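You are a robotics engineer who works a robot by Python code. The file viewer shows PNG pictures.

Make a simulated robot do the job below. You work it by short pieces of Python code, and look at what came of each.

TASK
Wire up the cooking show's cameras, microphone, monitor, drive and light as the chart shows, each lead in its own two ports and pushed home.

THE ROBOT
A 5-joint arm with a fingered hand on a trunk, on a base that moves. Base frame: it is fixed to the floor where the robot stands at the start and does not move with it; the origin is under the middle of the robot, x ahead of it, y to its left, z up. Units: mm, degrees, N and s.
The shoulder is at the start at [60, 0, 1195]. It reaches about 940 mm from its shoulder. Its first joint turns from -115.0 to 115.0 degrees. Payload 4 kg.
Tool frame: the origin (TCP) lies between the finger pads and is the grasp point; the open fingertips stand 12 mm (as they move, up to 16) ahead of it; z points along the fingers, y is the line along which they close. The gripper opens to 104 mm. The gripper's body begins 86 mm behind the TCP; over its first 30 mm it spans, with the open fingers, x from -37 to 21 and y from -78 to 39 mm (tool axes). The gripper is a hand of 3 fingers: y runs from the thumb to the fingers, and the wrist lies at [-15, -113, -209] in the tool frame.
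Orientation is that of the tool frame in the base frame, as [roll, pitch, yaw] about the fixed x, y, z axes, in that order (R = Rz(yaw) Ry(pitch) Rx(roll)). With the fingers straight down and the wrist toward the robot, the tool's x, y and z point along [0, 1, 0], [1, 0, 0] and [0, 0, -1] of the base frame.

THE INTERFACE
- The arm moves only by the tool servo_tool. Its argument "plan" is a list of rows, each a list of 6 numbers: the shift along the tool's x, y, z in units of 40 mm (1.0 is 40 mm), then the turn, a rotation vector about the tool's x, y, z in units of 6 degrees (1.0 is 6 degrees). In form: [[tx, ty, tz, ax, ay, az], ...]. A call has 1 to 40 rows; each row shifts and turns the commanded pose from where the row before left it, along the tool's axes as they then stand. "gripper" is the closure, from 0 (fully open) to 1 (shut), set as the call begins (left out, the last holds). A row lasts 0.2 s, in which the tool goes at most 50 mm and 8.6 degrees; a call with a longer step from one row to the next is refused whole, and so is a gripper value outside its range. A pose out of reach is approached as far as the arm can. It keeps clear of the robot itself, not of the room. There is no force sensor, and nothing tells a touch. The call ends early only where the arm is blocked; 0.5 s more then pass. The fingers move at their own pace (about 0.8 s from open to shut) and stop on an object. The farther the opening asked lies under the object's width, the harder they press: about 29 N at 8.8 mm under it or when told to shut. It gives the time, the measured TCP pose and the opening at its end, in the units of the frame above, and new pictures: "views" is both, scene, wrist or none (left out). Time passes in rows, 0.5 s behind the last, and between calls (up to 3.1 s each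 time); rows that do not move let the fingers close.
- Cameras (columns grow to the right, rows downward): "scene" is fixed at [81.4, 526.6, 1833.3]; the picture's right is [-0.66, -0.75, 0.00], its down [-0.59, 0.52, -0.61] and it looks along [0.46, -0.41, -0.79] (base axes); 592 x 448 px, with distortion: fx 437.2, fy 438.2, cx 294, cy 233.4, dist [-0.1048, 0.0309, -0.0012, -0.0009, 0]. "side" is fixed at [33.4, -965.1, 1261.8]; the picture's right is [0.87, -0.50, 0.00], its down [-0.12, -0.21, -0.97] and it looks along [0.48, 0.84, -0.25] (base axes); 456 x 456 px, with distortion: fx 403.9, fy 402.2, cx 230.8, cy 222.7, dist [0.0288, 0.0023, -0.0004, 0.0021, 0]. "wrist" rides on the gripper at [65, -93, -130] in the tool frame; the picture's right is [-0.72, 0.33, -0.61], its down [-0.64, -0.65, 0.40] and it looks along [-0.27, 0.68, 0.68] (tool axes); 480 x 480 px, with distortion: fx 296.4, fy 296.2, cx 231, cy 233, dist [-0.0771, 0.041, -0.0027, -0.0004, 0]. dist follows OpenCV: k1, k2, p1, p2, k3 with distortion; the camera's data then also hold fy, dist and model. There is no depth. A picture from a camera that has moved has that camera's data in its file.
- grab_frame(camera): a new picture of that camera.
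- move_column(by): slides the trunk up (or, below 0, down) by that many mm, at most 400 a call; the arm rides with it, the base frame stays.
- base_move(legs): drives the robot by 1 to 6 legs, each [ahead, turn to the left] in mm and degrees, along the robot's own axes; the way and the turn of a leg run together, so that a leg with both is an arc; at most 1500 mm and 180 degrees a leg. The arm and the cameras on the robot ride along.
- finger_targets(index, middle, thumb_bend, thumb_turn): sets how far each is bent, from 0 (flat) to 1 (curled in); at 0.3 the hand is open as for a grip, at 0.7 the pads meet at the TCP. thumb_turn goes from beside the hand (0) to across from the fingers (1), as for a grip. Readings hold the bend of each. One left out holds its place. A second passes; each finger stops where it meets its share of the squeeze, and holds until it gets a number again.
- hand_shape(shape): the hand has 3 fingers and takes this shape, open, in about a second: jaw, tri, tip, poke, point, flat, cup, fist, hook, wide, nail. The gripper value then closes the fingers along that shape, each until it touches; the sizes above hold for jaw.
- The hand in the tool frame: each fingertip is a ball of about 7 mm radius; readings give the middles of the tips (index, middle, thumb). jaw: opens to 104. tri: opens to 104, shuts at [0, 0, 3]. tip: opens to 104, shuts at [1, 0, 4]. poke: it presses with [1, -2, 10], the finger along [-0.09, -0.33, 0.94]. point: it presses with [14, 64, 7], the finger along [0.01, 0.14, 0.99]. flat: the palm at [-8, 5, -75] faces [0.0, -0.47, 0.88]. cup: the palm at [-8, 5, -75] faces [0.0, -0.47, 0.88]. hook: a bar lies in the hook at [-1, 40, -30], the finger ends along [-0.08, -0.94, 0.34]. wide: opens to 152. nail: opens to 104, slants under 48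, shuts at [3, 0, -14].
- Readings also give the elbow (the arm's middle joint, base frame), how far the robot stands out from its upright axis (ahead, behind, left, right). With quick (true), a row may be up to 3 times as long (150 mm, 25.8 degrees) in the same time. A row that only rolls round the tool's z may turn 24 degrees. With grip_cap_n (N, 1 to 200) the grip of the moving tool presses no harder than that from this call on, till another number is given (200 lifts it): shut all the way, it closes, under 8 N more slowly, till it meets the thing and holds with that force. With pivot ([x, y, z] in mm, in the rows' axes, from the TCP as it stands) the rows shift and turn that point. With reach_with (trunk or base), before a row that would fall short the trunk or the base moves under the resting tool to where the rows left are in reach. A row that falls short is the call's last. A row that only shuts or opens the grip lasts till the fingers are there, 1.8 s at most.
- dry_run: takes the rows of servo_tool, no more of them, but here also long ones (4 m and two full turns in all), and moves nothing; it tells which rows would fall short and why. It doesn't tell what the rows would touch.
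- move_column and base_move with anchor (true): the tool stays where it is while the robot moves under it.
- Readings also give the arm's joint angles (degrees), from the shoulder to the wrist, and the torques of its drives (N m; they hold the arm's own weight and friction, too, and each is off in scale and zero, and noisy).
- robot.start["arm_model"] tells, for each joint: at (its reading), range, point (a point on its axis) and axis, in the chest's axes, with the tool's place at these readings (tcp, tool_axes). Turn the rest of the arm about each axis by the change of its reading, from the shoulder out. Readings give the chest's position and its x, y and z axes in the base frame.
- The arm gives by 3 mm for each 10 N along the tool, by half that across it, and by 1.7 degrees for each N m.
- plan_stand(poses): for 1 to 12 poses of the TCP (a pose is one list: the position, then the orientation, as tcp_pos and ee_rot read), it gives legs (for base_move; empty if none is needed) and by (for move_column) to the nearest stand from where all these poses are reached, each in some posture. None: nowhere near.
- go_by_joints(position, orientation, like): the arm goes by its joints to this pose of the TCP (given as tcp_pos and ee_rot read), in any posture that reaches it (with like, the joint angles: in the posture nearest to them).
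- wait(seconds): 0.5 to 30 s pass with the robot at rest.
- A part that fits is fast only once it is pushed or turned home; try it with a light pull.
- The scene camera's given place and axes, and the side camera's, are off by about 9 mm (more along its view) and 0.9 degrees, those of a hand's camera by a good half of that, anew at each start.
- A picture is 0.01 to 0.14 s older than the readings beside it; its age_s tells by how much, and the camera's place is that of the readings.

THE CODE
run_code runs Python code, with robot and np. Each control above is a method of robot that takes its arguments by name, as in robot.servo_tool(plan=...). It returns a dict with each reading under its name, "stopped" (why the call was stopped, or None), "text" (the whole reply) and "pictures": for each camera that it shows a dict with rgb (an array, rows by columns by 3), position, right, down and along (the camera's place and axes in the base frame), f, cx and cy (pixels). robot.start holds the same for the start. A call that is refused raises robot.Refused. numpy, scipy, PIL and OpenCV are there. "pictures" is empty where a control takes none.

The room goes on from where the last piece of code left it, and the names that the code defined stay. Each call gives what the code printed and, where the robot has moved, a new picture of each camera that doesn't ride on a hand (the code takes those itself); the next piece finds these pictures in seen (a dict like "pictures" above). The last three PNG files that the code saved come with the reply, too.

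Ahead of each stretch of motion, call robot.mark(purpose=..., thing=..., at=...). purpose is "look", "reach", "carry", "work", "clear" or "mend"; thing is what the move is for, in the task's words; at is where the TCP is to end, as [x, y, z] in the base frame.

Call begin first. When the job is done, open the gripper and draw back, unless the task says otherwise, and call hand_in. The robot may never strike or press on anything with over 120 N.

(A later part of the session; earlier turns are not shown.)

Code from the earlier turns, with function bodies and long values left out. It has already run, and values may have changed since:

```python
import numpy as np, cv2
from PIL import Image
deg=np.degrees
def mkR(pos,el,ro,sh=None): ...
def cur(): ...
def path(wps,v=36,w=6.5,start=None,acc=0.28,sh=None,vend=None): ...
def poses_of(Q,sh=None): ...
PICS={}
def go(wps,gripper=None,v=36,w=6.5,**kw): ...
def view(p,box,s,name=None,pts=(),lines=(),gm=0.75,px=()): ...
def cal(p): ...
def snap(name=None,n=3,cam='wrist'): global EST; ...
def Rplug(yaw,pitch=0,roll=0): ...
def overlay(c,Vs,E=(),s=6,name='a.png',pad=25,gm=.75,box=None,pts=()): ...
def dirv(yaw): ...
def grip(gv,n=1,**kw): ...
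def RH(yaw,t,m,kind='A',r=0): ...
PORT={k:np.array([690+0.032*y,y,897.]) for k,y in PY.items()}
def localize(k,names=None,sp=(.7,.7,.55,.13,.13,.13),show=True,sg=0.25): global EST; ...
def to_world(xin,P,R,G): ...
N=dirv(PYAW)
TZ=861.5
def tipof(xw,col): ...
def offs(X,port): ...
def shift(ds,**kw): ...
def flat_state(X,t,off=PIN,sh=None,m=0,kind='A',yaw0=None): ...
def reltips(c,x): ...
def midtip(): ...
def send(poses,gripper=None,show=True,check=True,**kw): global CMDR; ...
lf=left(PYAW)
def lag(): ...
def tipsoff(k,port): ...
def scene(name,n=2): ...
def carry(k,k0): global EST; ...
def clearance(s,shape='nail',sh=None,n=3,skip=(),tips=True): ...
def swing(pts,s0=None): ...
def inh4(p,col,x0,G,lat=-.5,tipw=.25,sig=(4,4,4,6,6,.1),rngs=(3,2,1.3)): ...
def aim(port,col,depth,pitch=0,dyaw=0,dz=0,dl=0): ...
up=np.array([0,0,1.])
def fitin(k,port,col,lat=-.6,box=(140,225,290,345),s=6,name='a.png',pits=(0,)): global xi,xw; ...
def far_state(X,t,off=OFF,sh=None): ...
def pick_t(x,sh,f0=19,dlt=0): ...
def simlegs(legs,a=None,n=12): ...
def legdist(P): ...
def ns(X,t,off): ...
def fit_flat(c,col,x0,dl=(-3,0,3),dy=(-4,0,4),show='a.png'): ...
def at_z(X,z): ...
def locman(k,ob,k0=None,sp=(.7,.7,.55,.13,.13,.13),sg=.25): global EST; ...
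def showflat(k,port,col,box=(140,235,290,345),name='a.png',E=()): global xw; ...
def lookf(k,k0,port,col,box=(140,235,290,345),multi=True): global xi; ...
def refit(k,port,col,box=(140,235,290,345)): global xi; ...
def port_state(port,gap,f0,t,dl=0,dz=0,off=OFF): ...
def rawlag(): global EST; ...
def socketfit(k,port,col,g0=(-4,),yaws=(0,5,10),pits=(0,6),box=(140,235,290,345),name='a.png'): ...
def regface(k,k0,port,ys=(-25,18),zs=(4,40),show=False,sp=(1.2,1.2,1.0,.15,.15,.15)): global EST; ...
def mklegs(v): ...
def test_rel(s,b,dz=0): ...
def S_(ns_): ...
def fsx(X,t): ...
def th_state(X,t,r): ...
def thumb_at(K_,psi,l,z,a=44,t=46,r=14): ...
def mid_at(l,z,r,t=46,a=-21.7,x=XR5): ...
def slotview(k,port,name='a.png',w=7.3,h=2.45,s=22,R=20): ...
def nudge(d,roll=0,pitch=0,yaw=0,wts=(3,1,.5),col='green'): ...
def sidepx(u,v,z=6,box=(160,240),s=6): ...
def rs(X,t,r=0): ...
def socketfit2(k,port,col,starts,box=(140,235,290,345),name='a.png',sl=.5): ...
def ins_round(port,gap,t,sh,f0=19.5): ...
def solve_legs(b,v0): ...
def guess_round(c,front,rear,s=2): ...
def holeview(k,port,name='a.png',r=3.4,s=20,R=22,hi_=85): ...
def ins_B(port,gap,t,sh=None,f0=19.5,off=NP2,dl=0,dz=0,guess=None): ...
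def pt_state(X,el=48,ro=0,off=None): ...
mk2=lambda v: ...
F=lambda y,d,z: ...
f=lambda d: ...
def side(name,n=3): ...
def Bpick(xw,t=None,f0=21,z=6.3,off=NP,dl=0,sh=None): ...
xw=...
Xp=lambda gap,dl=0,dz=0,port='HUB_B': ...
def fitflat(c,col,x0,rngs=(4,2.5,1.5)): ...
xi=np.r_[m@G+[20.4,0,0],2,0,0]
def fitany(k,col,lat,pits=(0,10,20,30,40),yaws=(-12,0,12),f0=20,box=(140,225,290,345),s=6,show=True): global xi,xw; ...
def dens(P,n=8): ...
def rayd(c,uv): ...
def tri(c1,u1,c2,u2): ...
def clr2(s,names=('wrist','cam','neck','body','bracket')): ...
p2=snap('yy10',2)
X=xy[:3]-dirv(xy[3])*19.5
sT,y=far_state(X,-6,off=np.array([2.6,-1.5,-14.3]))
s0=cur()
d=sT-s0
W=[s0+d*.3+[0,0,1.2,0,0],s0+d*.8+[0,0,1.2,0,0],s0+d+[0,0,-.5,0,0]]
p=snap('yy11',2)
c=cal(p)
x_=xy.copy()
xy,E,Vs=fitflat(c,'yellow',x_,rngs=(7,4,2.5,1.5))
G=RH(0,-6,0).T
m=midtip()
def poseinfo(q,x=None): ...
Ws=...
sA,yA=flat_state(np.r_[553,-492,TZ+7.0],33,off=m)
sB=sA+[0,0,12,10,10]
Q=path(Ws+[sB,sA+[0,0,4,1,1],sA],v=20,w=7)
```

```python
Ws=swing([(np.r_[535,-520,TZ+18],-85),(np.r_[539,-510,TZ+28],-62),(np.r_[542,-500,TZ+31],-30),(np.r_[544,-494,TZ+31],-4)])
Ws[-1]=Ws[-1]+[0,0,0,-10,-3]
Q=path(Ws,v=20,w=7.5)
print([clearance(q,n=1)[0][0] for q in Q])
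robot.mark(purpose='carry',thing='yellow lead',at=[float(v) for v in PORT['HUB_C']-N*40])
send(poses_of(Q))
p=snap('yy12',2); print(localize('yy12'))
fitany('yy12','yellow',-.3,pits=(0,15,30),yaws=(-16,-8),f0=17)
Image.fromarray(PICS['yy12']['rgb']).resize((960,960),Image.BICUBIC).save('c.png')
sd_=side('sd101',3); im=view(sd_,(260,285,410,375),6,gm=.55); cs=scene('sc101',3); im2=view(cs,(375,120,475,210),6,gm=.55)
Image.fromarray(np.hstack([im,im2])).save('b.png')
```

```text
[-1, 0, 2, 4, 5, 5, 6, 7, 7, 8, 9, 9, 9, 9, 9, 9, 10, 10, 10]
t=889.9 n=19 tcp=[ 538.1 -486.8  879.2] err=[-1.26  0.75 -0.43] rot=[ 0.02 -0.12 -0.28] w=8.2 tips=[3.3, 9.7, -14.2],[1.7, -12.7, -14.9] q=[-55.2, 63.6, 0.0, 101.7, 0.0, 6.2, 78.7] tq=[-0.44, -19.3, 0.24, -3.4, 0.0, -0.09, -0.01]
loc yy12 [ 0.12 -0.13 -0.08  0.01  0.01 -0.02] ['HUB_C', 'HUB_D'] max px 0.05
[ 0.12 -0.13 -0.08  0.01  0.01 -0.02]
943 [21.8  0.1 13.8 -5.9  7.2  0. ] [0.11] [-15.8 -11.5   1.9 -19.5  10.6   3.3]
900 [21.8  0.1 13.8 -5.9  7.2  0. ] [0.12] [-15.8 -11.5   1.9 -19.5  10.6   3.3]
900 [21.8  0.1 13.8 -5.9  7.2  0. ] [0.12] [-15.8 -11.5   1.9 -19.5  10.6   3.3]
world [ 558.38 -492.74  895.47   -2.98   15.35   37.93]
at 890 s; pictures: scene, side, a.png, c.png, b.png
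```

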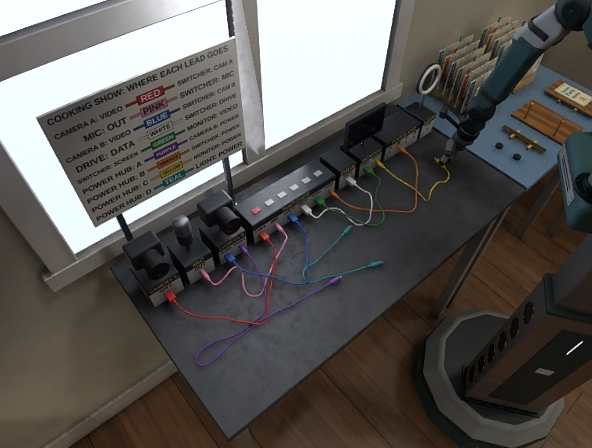

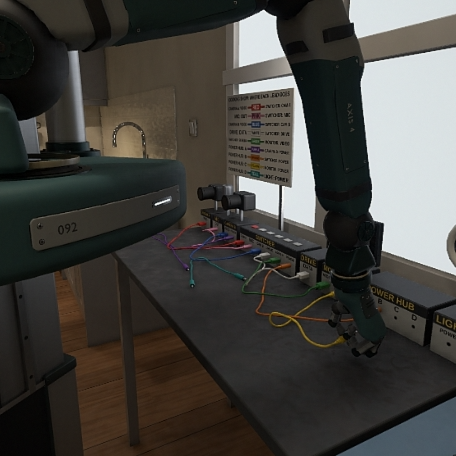

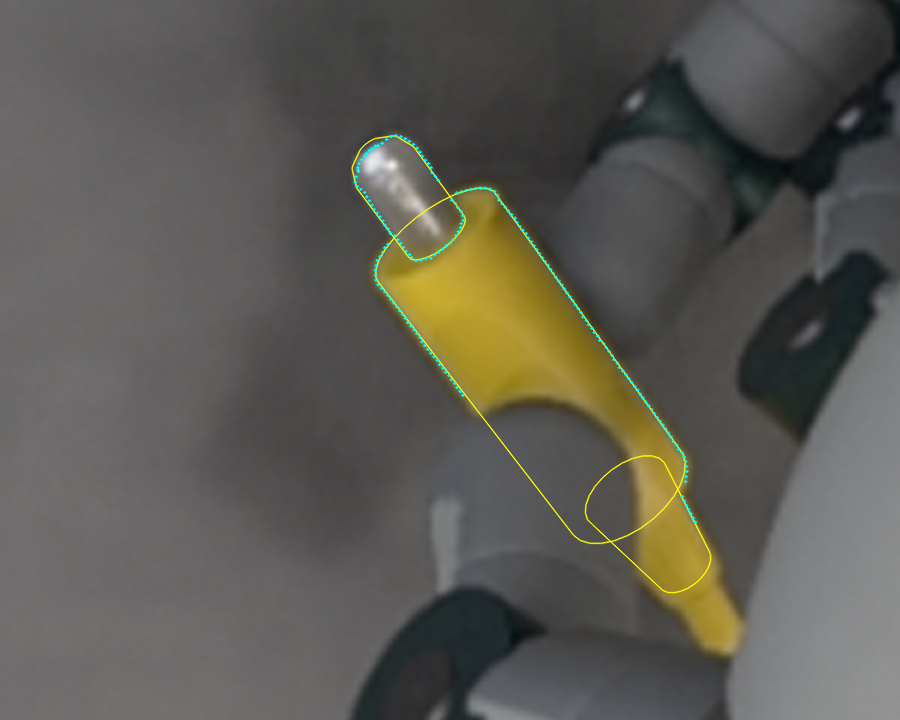

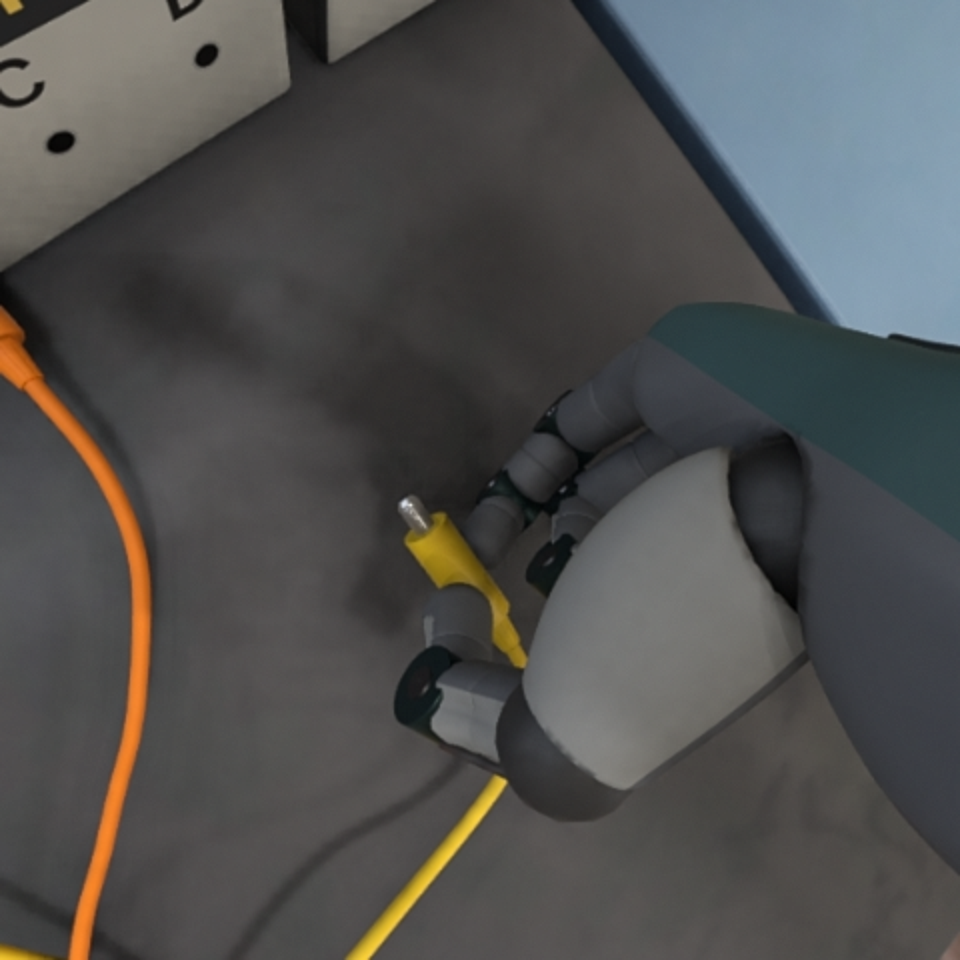

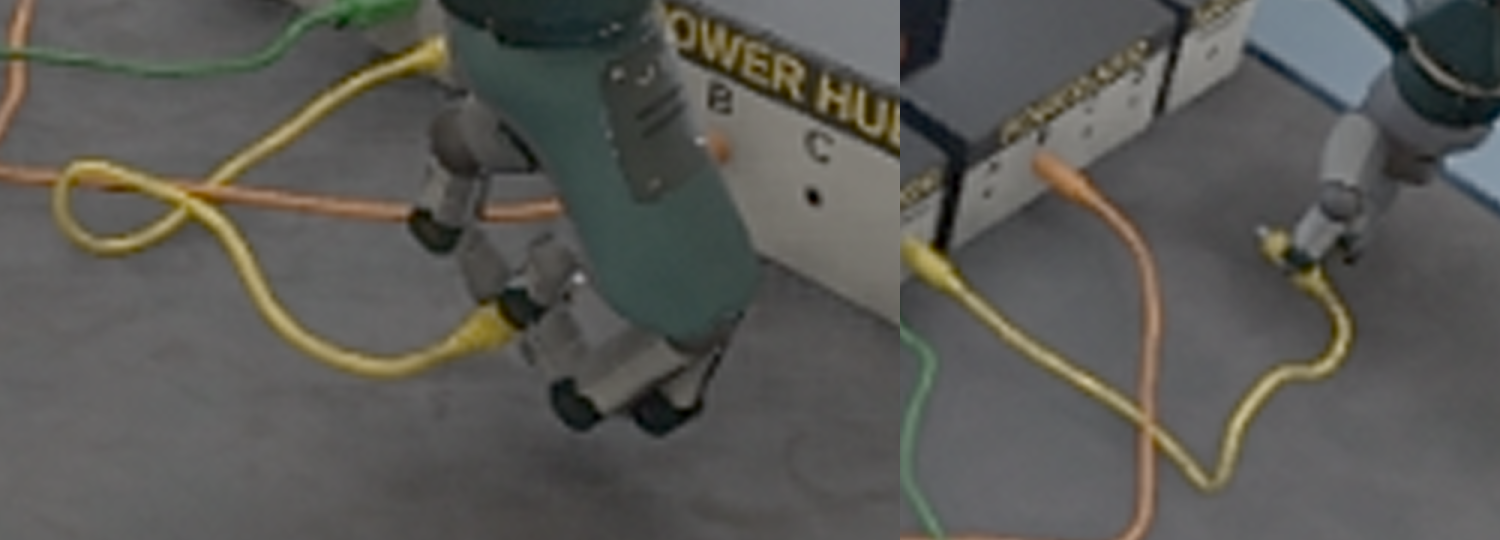

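```python
m=midtip()
sA,yA=flat_state(np.r_[562,-476,TZ+7.2],32,off=m)
sB=sA+[-11,-12,13,11,11]
Q=path([sB,sA+[-3,-4,4,1.5,1.5],sA],v=14,w=7)
for q in Q: print(q.round(1),clearance(q,n=1),poseinfo(q))
send(poses_of(Q))
p=snap('yy13',2); print(localize('yy13'))
G=RH(0,32,0).T
fitany('yy13','yellow',-.3,pits=(0,10),yaws=(-14,-6),f0=17)
Image.fromarray(PICS['yy13']['rgb']).resize((960,960),Image.BICUBIC).save('c.png'); print(lag())
```

```text
[ 539.5 -486.8  879.3   80.6   78. ] [(10, 'idxDIP', 'table')] (array([ 541.2, -493.7,   30.9]), np.float64(-2.0), np.float64(16.0), np.float64(-34.0))
[ 540.8 -486.8  878.7   78.    76.2] [(10, 'idxDIP', 'table')] (array([ 542.1, -493.6,   30.4]), np.float64(-0.0), np.float64(19.0), np.float64(-33.0))
[ 542.9 -486.6  877.6   73.9   73.3] [(10, 'idxDIP', 'table')] (array([ 543.6, -493.2,   29.4]), np.float64(3.0), np.float64(23.0), np.float64(-31.0))
[ 545.9 -486.3  875.7   68.5   69.3] [(10, 'idxDIP', 'table')] (array([ 545.8, -492.5,   27.7]), np.float64(8.0), np.float64(28.0), np.float64(-27.0))
[ 549.1 -485.8  873.3   63.    65.1] [(10, 'idxDIP', 'table')] (array([ 548.2, -491.6,   25.4]), np.float64(13.0), np.float64(33.0), np.float64(-23.0))
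[ 552.5 -485.   870.5   57.7   60.7] [(9, 'midPIP', 'table')] (array([ 550.7, -490.4,   22.8]), np.float64(20.0), np.float64(38.0), np.float64(-17.0))
[ 556.1 -484.   867.4   52.6   56.2] [(8, 'midPIP', 'table')] (array([ 553.4, -488.8,   19.6]), np.float64(27.0), np.float64(41.0), np.float64(-12.0))
[ 559.5 -481.1  863.8   48.1   51.6] [(6, 'idxtip', 'table')] (array([ 556. , -485.4,   16.1]), np.float64(36.0), np.float64(43.0), np.float64(-7.0))
[ 562.6 -477.3  860.1   44.8   48.2] [(4, 'idxtip', 'table')] (array([ 558.5, -481.2,   12.3]), np.float64(42.0), np.float64(44.0), np.float64(-3.0))
[ 565.4 -473.7  856.5   43.1   46.5] [(0, 'idxtip', 'table')] (array([ 561. , -477.5,    8.6]), np.float64(46.0), np.float64(45.0), np.float64(-1.0))
[ 566.4 -472.3  855.    42.6   46.1] [(-1, 'idxtip', 'table')] (array([ 562. , -476. ,    7.2]), np.float64(47.0), np.float64(45.0), np.float64(-0.0))
t=892.5 n=11 tcp=[ 566.6 -472.5  856.2] err=[ 0.18 -0.24  1.16] rot=[ 0.13  0.01 -0.06] w=8.3 tips=[3.4, 9.3, -14.1],[3.3, -13.4, -15.9] q=[-57.1, 74.6, 0.0, 108.6, 0.0, -50.6, 46.2] tq=[-0.97, -17.73, 0.2, -1.63, -0.03, -0.66, -0.02]
loc yy13 [ 0.08 -0.64  0.23  0.04 -0.02 -0.03] ['HUB_A', 'HUB_C', 'HUB_D', 'LIGHT'] max px 0.08
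[ 0.08 -0.64  0.23  0.04 -0.02 -0.03]
1033 [13.  -0.3  9.8 -8.4 -3.2  0. ] [0.08] [-16.3 -11.5   3.1 -20.7  10.8   4.3]
1033 [13.  -0.3  9.8 -8.4 -3.2  0. ] [0.08] [-16.3 -11.5   3.1 -20.7  10.8   4.3]
979 [13.  -0.3  9.8 -8.4 -3.2  0. ] [0.09] [-16.3 -11.5   3.1 -20.7  10.8   4.3]
world [ 575.46 -462.03  865.9    46.7    -3.14    0.1 ]
[-1.72  0.09 -1.07]
at 893 s; pictures: scene, side, a.png, c.png
```

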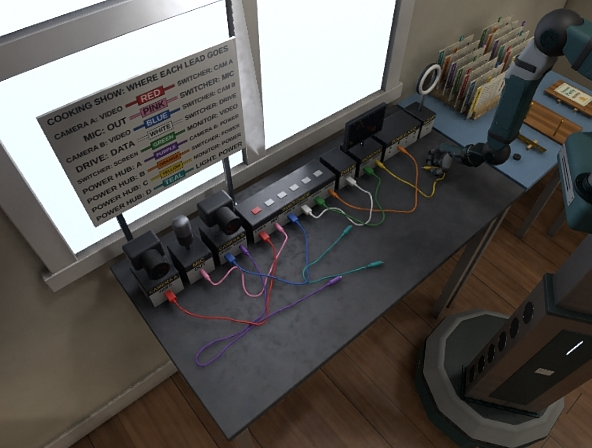

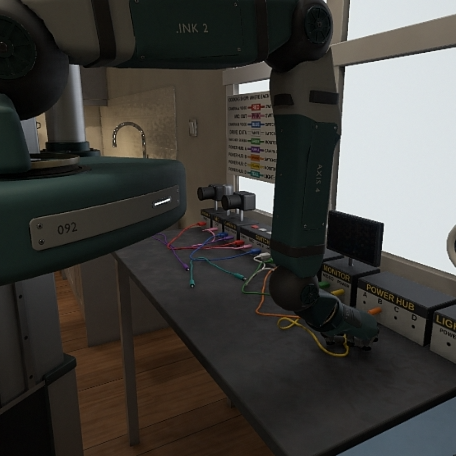

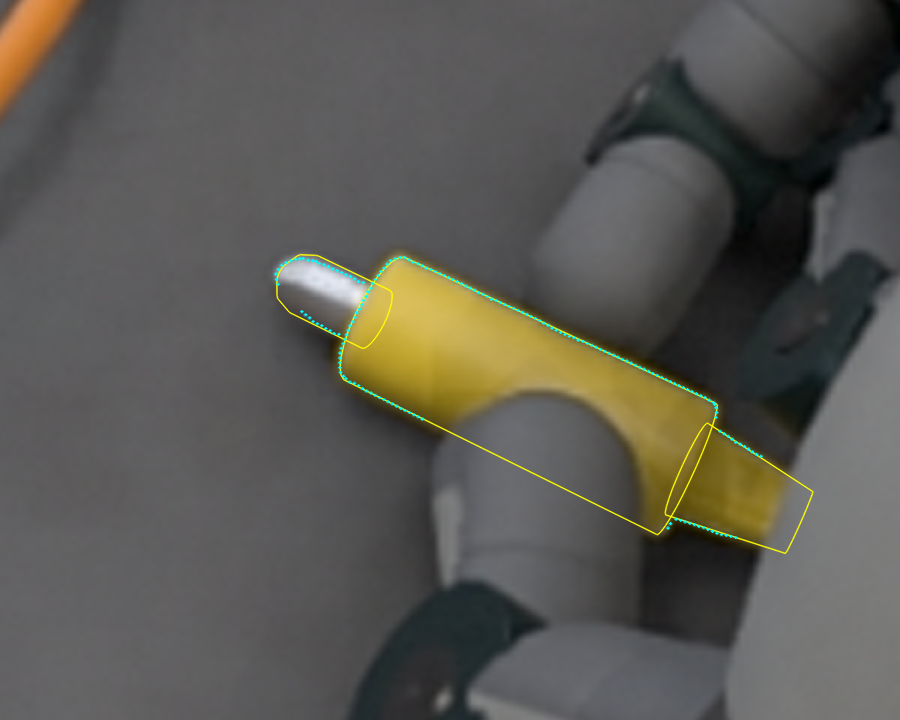

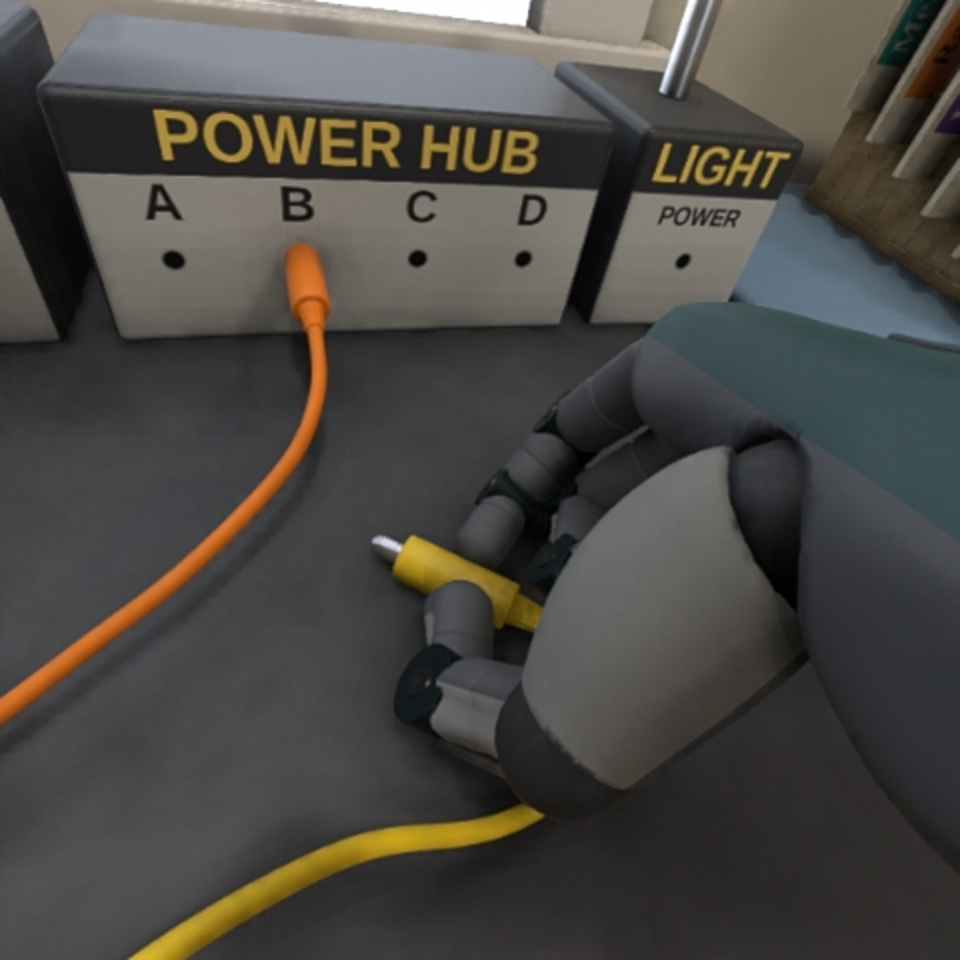

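```python
c=cal(PICS['yy13']); x_=xw.copy(); x_[5]=0
xf,E,Vs=fitflat(c,'yellow',x_,rngs=(3,2,1.3))
q=reltips(c,xf); print('lat',q[:,1].mean(),'dz',q[:,2].mean())
for lat in (-.3,-1,-1.6):
    x_,sd,E,res,q=inh4(PICS['yy13'],'yellow',xi,G,lat=lat,tipw=.15,sig=(6,6,6,12,12,.1),rngs=(2,1.5,1.2)); w=to_world(x_,c['P'],c['R'],G); print(lat,x_.round(1),(w-[0,0,TZ,0,0,0]).round(1),res)
```

```text
plug [ 574.63 -461.59    5.76   47.99   -1.14    0.  ] [0.11] tips [[-16.1, -12.1, 2.6], [-19.9, 10.3, 4.1]]
lat -0.8625521694790548 dz 3.346636585195938
-0.3 [13.  -0.3  9.8 -8.4 -3.2  0. ] [ 575.5 -462.     4.4   46.7   -3.1    0.1] [0.09]
-1 [12.8  0.2 10.5 -8.8 -3.7  0. ] [ 574.9 -461.9    5.1   46.3   -3.6    0.1] [0.07]
-1.6 [12.7  0.6 11.  -9.1 -4.2  0. ] [ 574.5 -461.8    5.6   46.    -4.1    0.1] [0.09]
at 893 s; pictures: none, as the robot has not moved
```

```python
xi,sd,E,res,q=inh4(PICS['yy13'],'yellow',xi,G,lat=-1.2,tipw=.15,sig=(6,6,6,12,12,.1),rngs=(2,1.5,1.2)); xi[4]=-2
m=midtip()
sE=aim('HUB_C','yellow',-13,pitch=-2)
Ws=swing([(np.r_[567,-478,TZ+17],36),(np.r_[585,-485,TZ+29],12)])
Q=path(Ws+[sE-np.r_[N*20,0,0],sE],v=16,w=6)
print([clearance(q,n=1)[0][0] for q in Q], sE, clearance(sE,n=4))
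robot.mark(purpose='carry',thing='yellow lead',at=[float(v) for v in sE[:3]])
send(poses_of(Q))
p=snap('yy14',3); print(localize('yy14'))
fitany('yy14','yellow',-1.2,pits=(0,10,20),yaws=(-14,-6),f0=18)
_=fitin('yy14','HUB_C','yellow',lat=-1.2,box=(130,215,290,345))
Image.fromarray(PICS['yy14']['rgb']).resize((960,960),Image.BICUBIC).save('c.png')
```

```text
[0, 2, 3, 3, 4, 4, 4, 5, 5, 6, 6, 7, 7, 7, 7, 7] [ 645.28 -480.9   883.65   59.77  106.27] [(7, 'midPIP', 'table'), (11, 'idxDIP', 'table'), (11, 'idxPIP', 'table'), (17, 'idxtip', 'table')]
t=896.0 n=16 tcp=[ 644.5 -479.9  882.5] err=[-0.78  1.   -1.15] rot=[-0.02  0.11  0.36] w=8.0 tips=[3.4, 9.3, -14.1],[3.3, -13.4, -15.9] q=[-56.9, 70.0, 0.0, 95.5, 0.0, -15.6, 106.2] tq=[0.16, -20.76, -0.02, -3.2, -0.01, -0.58, 0.02]
loc yy14 [ 0.79 -0.15 -0.01 -0.01  0.01 -0.06] ['HUB_A', 'HUB_C', 'HUB_D', 'LIGHT'] max px 0.11
[ 0.79 -0.15 -0.01 -0.01  0.01 -0.06]
936 [13.2  1.6 13.1 -5.1  7.6 -0. ] [0.12] [-16.6 -12.5   2.8 -19.4  10.1   4.7]
936 [13.2  1.6 13.1 -5.1  7.6 -0. ] [0.12] [-16.6 -12.5   2.8 -19.4  10.1   4.7]
936 [13.2  1.6 13.1 -5.1  7.6 -0. ] [0.12] [-16.6 -12.5   2.8 -19.4  10.1   4.7]
world [ 657.49 -485.79  894.69   -4.57    7.51   40.  ]
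xi [13.23  1.61 13.14 -5.11  7.58 -0.01] [0.12] tips [-16.55 -12.45   2.82 -19.39  10.07   4.69] 
  world [ 657.49 -485.79  894.69   -4.57    7.51   39.99] front [-22.68   0.73   1.73] tip [-13.27   0.22   2.98] lag [-1.67 -1.11 -0.03] ['HUB_A', 'HUB_C', 'HUB_D', 'LIGHT']
at 896 s; pictures: scene, side, a.png, c.png
```

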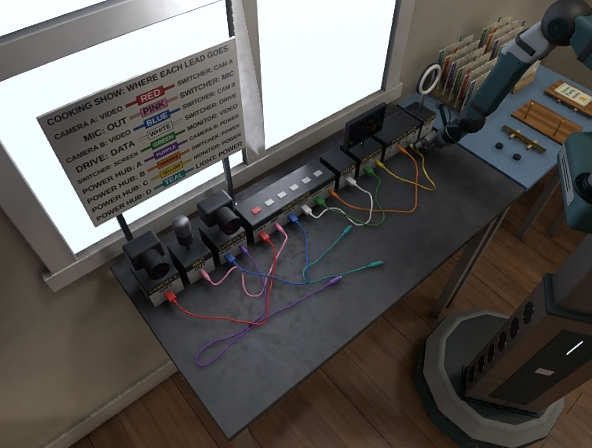

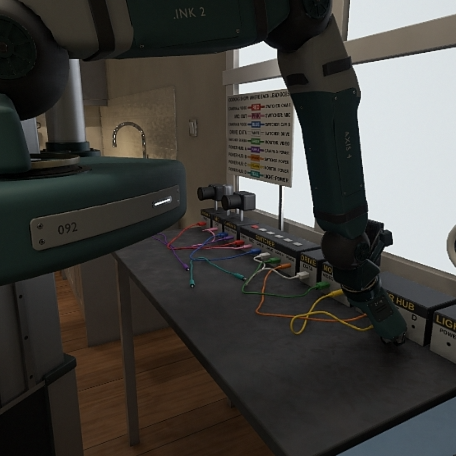

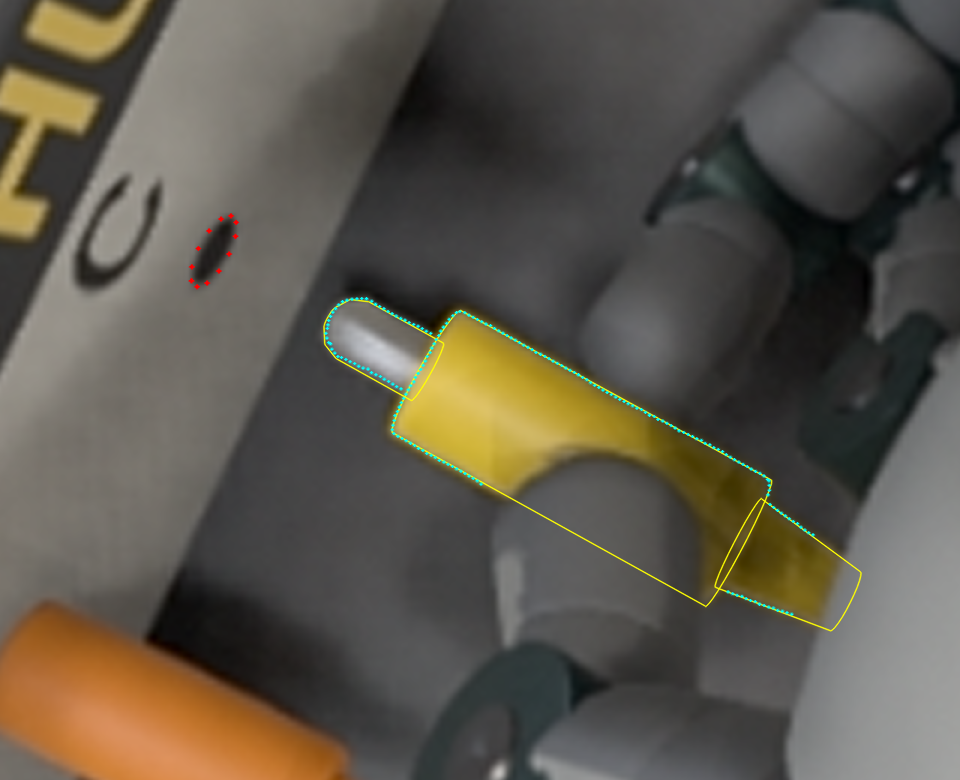

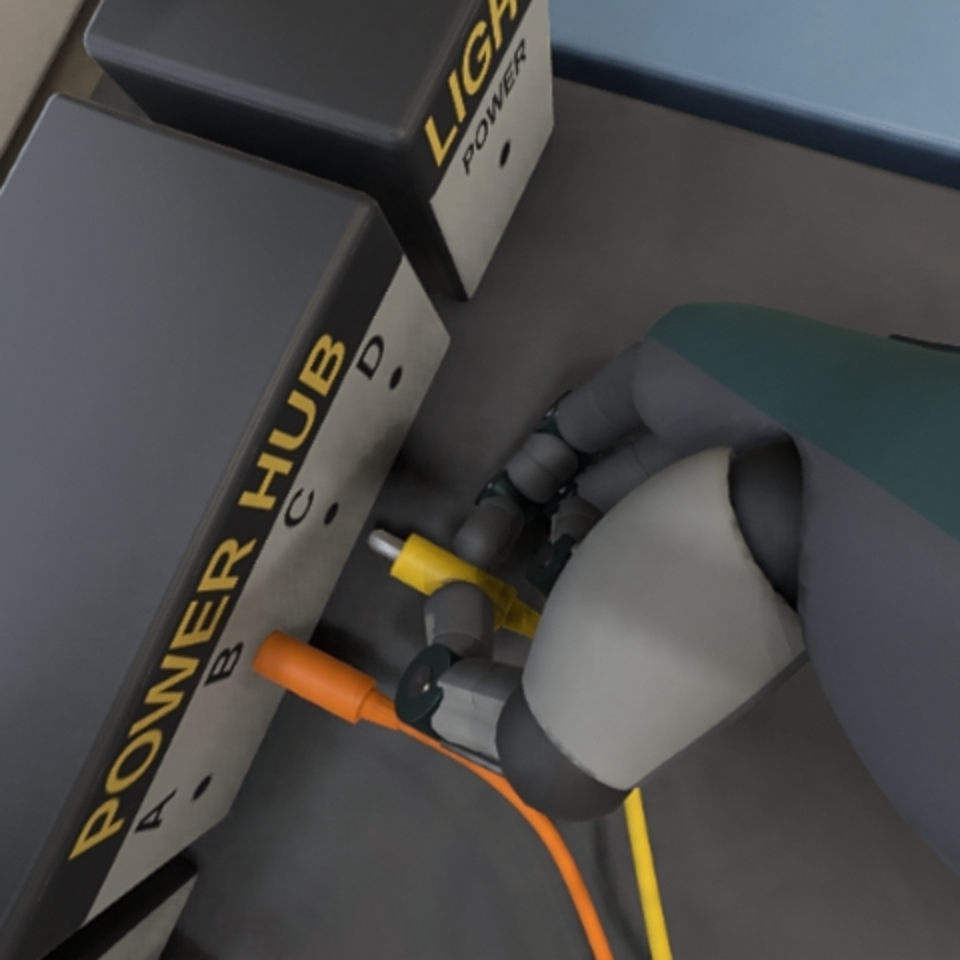

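```python
s=aim('HUB_C','yellow',-2.0,pitch=1.5); print(s-cur(),clearance(s,n=3))
robot.mark(purpose='work',thing='yellow lead',at=[float(v) for v in s[:3]+N*11])
go([s],v=8,w=2.5)
p=snap('yy15',3); d=localize('yy15'); print(d)
if d is None: carry('yy15','yy14')
_=fitin('yy15','HUB_C','yellow',lat=-1.2,box=(150,235,280,335),s=8)
holeview('yy15','HUB_C',name='b.png',R=18,s=22,hi_=98)
```

```text
[ 9.63 -2.06 -0.71  6.11 -3.7 ] [(8, 'midPIP', 'table'), (10, 'idxDIP', 'table'), (12, 'idxPIP', 'table')]
t=897.5 n=7 tcp=[ 651.8 -482.   880.9] err=[-2.6  -0.32 -0.8 ] rot=[ 0.1  -0.18 -0.12] w=6.9 tips=[3.9, 8.7, -13.5],[3.6, -13.3, -16.0] q=[-56.5, 70.1, 0.0, 90.1, 0.0, -4.3, 102.6] tq=[-0.01, -21.31, 0.19, -4.13, -0.01, -0.44, 0.01]
loc yy15 [ 0.79  0.15  0.2  -0.02  0.   -0.01] ['HUB_A', 'HUB_C', 'HUB_D', 'LIGHT'] max px 0.23
[ 0.79  0.15  0.2  -0.02  0.   -0.01]
xi [13.65  3.42 14.47 -0.47 11.68 -0.02] [0.11] tips [-17.23 -12.27   2.58 -18.56   9.72   4.86] 
  world [ 668.22 -486.2   894.44   -0.54    7.7    38.73] front [-11.95   0.6    1.49] tip [-2.54  0.75  2.76] lag [-0.51 -1.03  0.14] ['HUB_A', 'HUB_C', 'HUB_D', 'LIGHT']
at 898 s; pictures: scene, side, a.png, b.png
```

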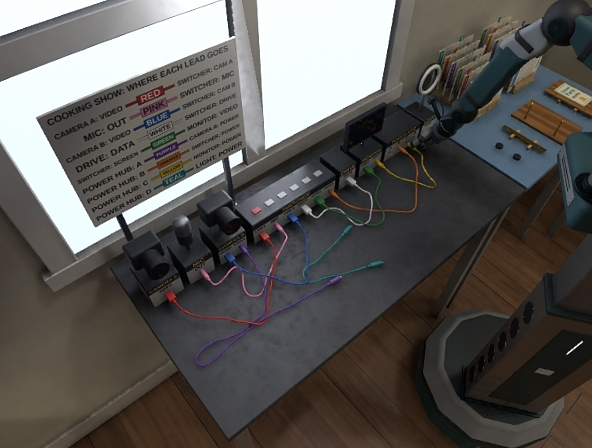

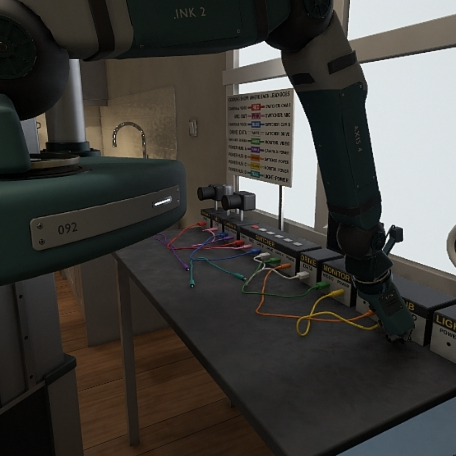

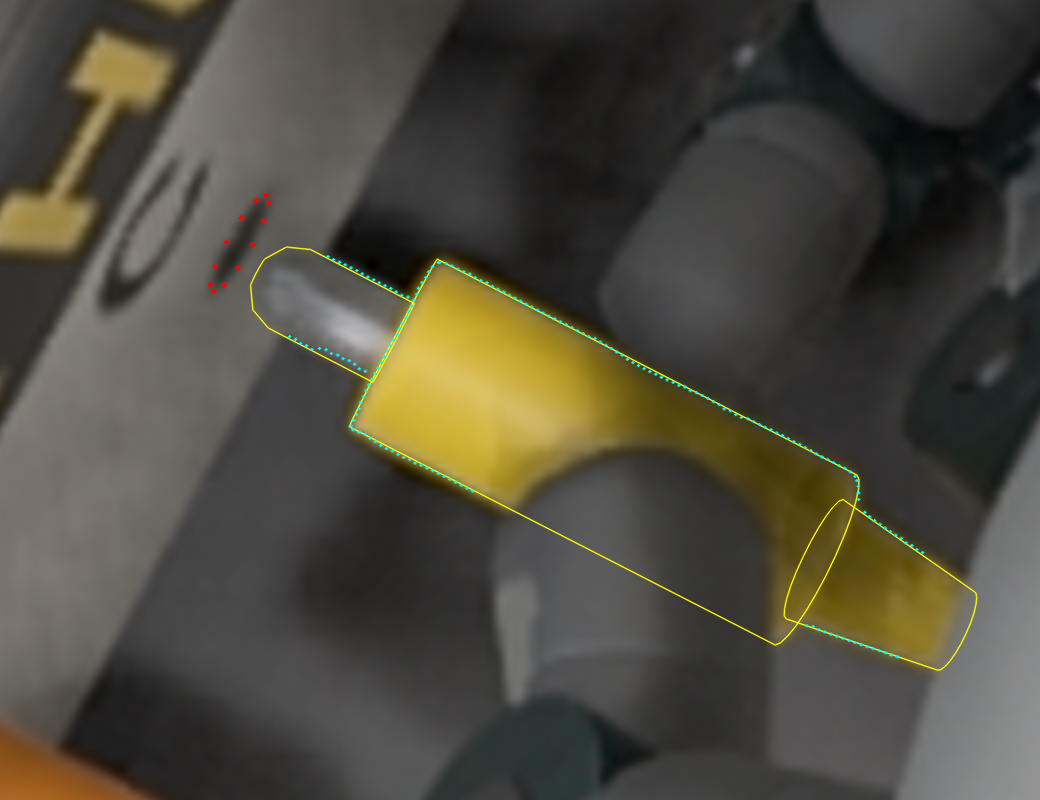

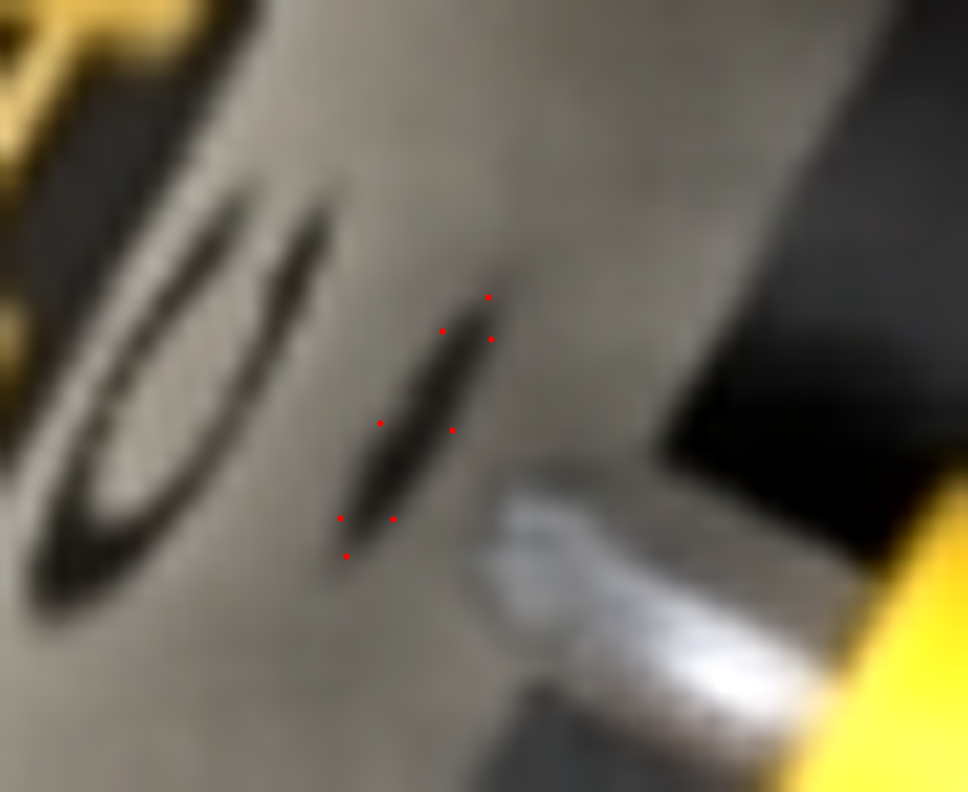

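```python
ims=[view(PICS[k],(175,250,280,330),9,gm=.7) for k in ('yy13','yy14','yy15')]
Image.fromarray(np.vstack(ims)).save('a.png')
c=cal(PICS['yy15']); print('cam',offs(c['position'],'HUB_C'), tipsoff('yy15','HUB_C'))
for lat in (-.3,-1.2,-2):
  for tw in (.15,3):
    x_,sd,E,res,q=inh4(PICS['yy15'],'yellow',xi,G,lat=lat,tipw=tw,sig=(6,6,6,12,12,.1),rngs=(2,1.5,1.2)); w=to_world(x_,c['P'],c['R'],G)
    print(lat,tw,w[3:5].round(1),offs(w[:3],'HUB_C').round(2),offs(tipof(w,'yellow'),'HUB_C').round(2),res,sd.round(2)[:5],q[:,1].mean().round(2))
```

```text
cam [-34.14 -14.77 148.62] [[-28.1, -10.8, -6.4], [-31.7, 4.8, 8.8]]
-0.3 0.15 [-0.4  6.2] [-11.82   0.75  -0.37] [-2.37  0.92  0.65] [0.14] [0.06 0.3  0.45 0.76 1.12] -0.5
-0.3 3 [-0.6  8.3] [-12.02   0.52   2.28] [-2.62  0.65  3.64] [0.1] [0.08 0.39 0.59 0.68 1.01] -1.62
-1.2 0.15 [-0.5  7.6] [-11.95   0.6    1.48] [-2.54  0.75  2.74] [0.11] [0.06 0.28 0.43 0.69 1.03] -1.28
-1.2 3 [-0.6  8.3] [-12.02   0.51   2.32] [-2.62  0.65  3.7 ] [0.1] [0.08 0.39 0.59 0.68 1.01] -1.63
-2 0.15 [-0.7  8.7] [-12.07   0.45   2.96] [-2.68  0.58  4.39] [0.1] [0.06 0.2  0.3  0.46 0.69] -1.92
-2 3 [-0.6  8.3] [-12.02   0.51   2.35] [-2.62  0.64  3.72] [0.1] [0.08 0.39 0.59 0.68 1.01] -1.65
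at 898 s; pictures: none, as the robot has not moved
```

```python
ims=[view(PICS[k],(175,250,280,330),7,gm=.7) for k in ('yy13','yy14','yy15')]
d_=np.clip(128+2*(PICS['yy15']['f32'].astype(float)-PICS['yy14']['f32'])[250:330,175:280],0,255).astype(np.uint8)
ims.append(cv2.resize(d_,None,fx=7,fy=7,interpolation=cv2.INTER_CUBIC))
Image.fromarray(np.vstack([np.hstack(ims[:2]),np.hstack(ims[2:])])).save('d.png')
```

```text
at 898 s; pictures: d.png
```

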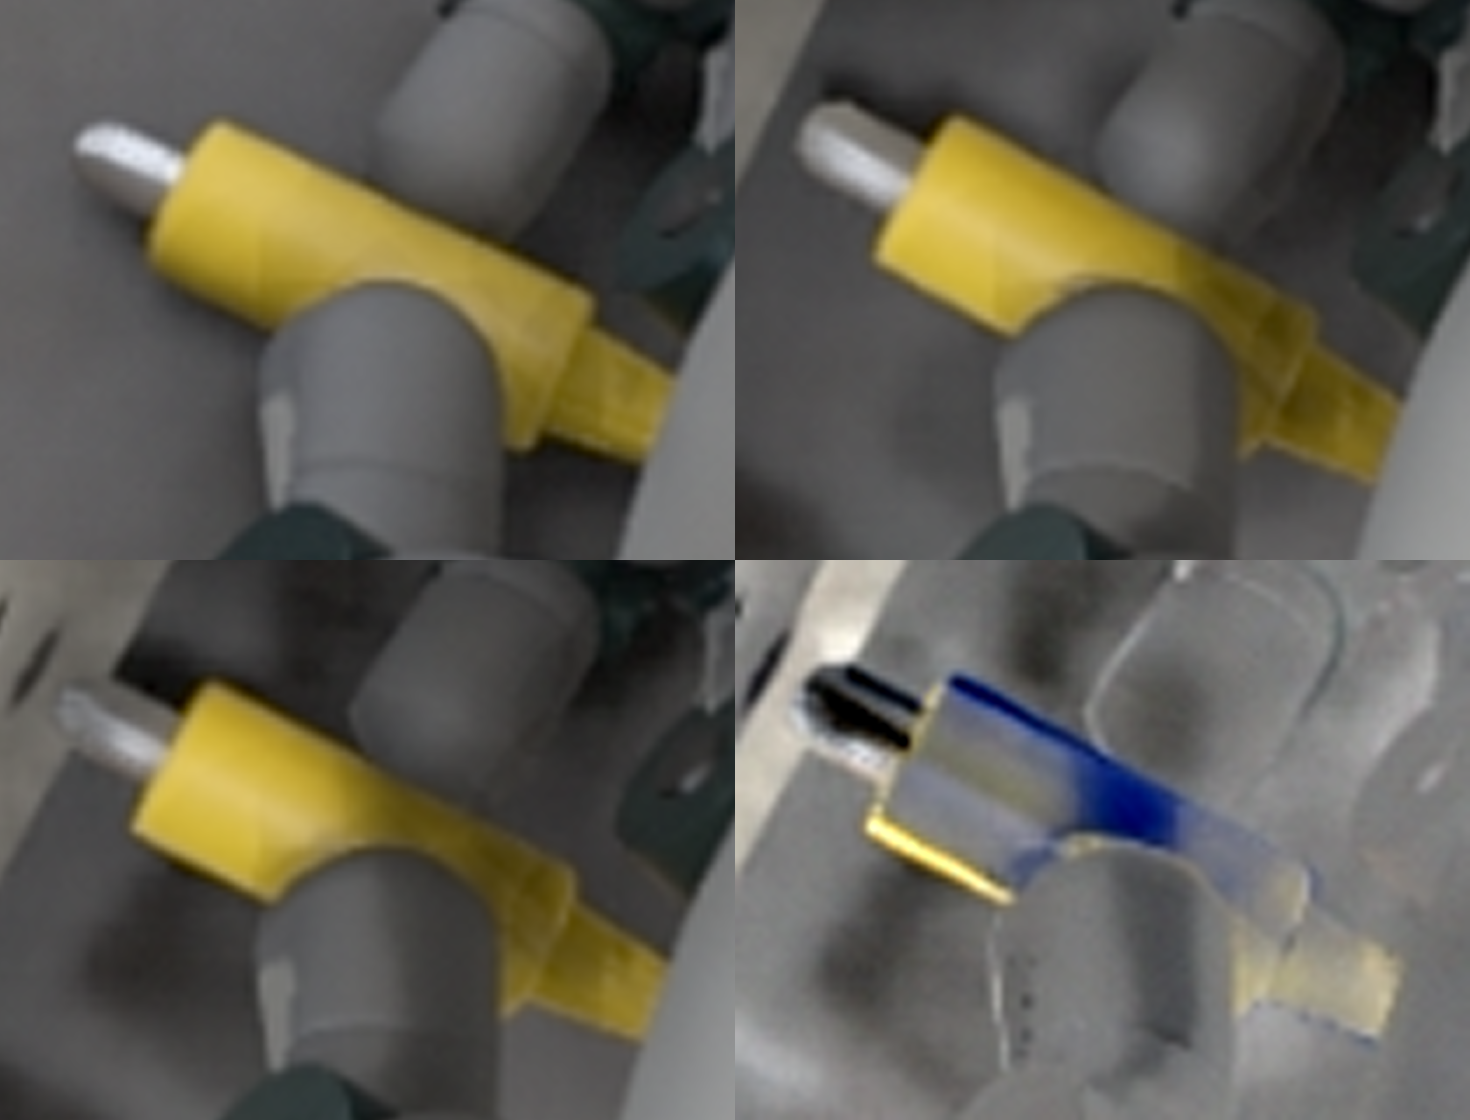

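```python
d0=-lf*.7-up*2.8
shift([d0*.8+N*.8,d0+N*2.2,d0+N*4.2,d0+N*6+up*.5])
p=snap('yy16',3); d=localize('yy16'); print(d)
if d is None: carry('yy16','yy15')
_=fitin('yy16','HUB_C','yellow',lat=-1.2,box=(150,235,280,335),s=8)
holeview('yy16','HUB_C',name='b.png',R=18,s=22,hi_=98)
```

```text
t=898.8 n=4 tcp=[ 658.6 -482.2  877.7] err=[-1.01  0.32 -1.24] rot=[ 0.03 -0.03  0.1 ] w=6.9 tips=[3.9, 8.7, -13.5],[2.2, -12.7, -15.1] q=[-56.4, 70.9, 0.0, 88.4, 0.0, -3.5, 102.6] tq=[0.42, -23.11, 0.0, -5.08, -0.02, -0.92, 0.06]
loc yy16 [ 0.3  -0.68  0.62 -0.05 -0.01 -0.02] ['HUB_A', 'HUB_D', 'LIGHT'] max px 0.1
[ 0.3  -0.68  0.62 -0.05 -0.01 -0.02]
xi [12.23  3.96 14.21  2.47 13.35 -0.02] [0.15] tips [-16.32 -11.96   3.16 -17.54   9.52   3.92] 
  world [ 672.31 -487.28  892.16    0.64   10.82   39.14] front [-7.83 -0.38 -0.79] tip [ 1.5  -0.04  0.99] lag [-0.16 -0.67  1.08] ['HUB_A', 'HUB_D', 'LIGHT']
at 899 s; pictures: scene, side, a.png, b.png
```

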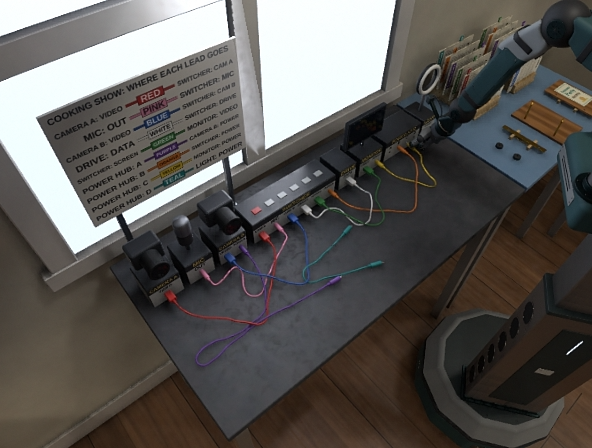

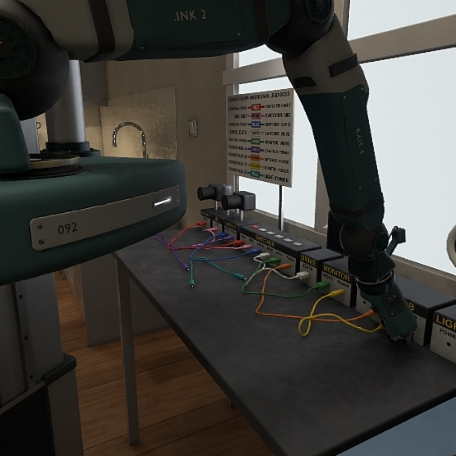

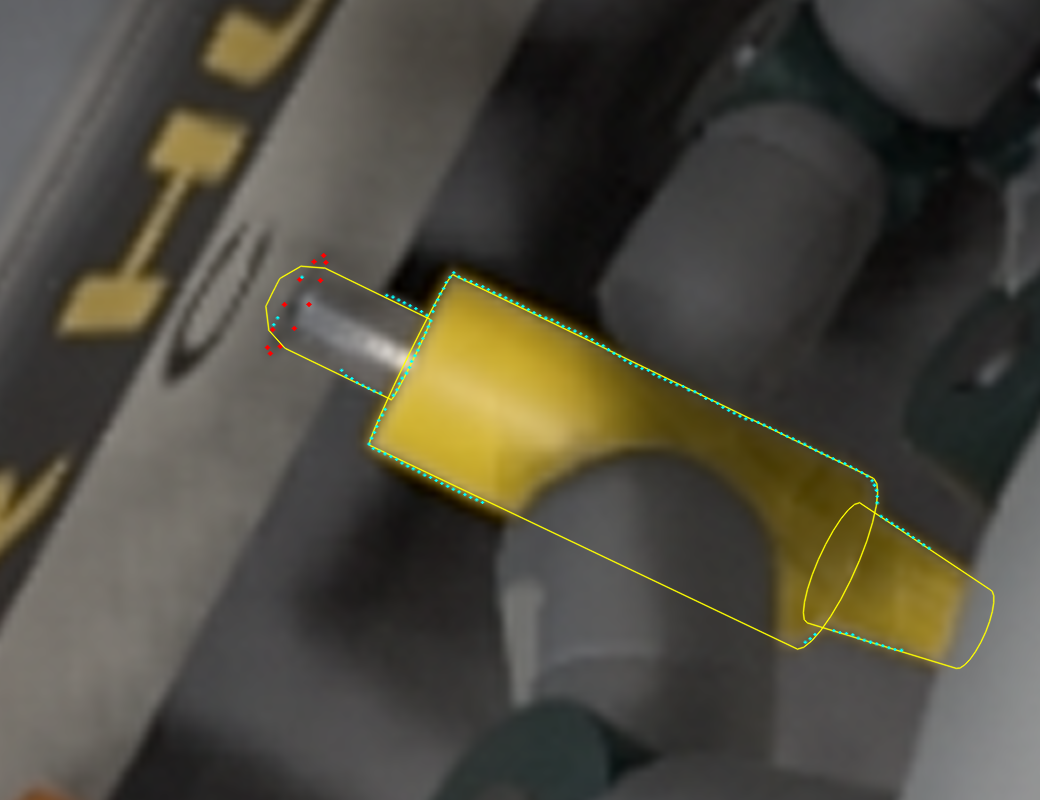

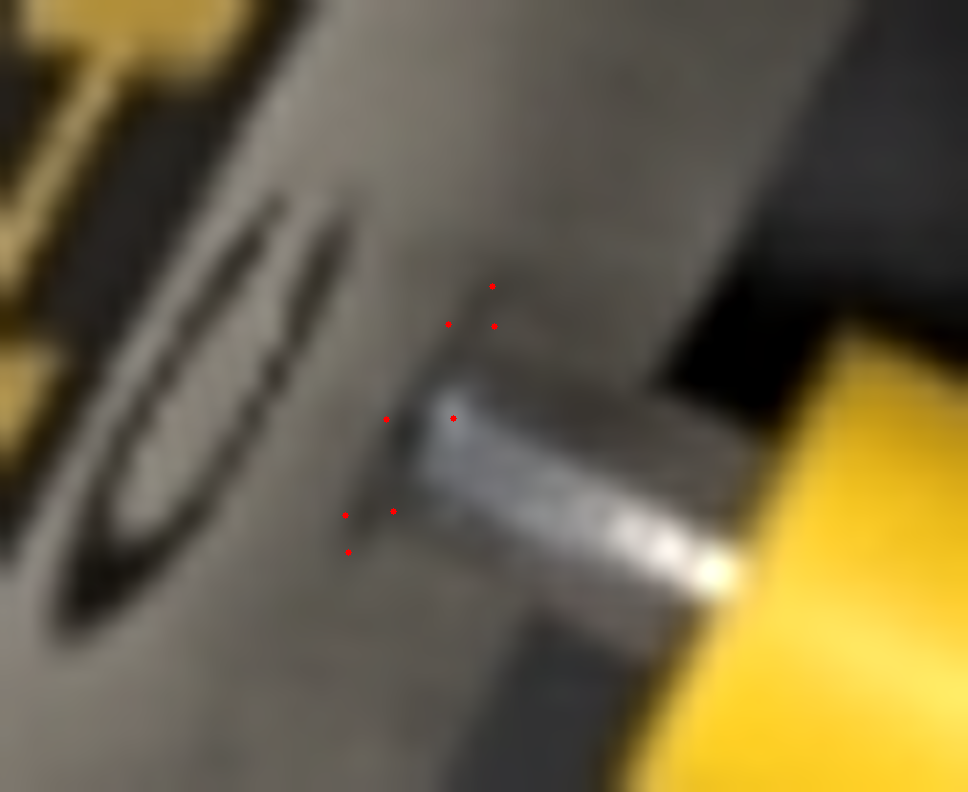

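```python
shift([up*1.4+N*.3+lf*.2,up*2.9+N*.8+lf*.4,up*4+N*1.7+lf*.6])
p=snap('yy17',3); d=localize('yy17'); print(d)
if d is None: carry('yy17','yy16')
_=fitin('yy17','HUB_C','yellow',lat=-1.2,box=(150,235,280,335),s=8,pits=(0,-6))
holeview('yy17','HUB_C',name='b.png',R=18,s=22,hi_=98)
print(tipsoff('yy17','HUB_C'))
```

```text
t=899.8 n=3 tcp=[ 661.2 -483.1  883.5] err=[ 0.28 -0.5   0.69] rot=[ 0.09 -0.02 -0.02] w=6.8 tips=[3.9, 8.7, -13.5],[2.2, -12.7, -15.1] q=[-56.4, 70.4, 0.0, 88.5, 0.0, -3.0, 102.6] tq=[-0.59, -22.67, 0.14, -5.66, -0.02, -0.93, 0.08]
loc yy17 [ 0.31  0.48 -0.15  0.06  0.    0.01] ['HUB_A', 'HUB_D', 'LIGHT'] max px 0.07
[ 0.31  0.48 -0.15  0.06  0.    0.01]
xi [11.05  2.68 12.6  -2.26  8.95 -0.02] [0.12] tips [-14.12 -11.96   3.14 -17.14   9.33   4.09] 
  world [ 672.62 -487.25  894.46   -0.25    4.47   38.43] front [-7.52 -0.35  1.51] tip [ 1.95 -0.15  2.25] lag [0.3  0.17 0.44] ['HUB_A', 'HUB_D', 'LIGHT']
[[-21.0, -12.0, -4.6], [-25.4, 4.0, 9.1]]
at 900 s; pictures: scene, side, a.png, b.png
```

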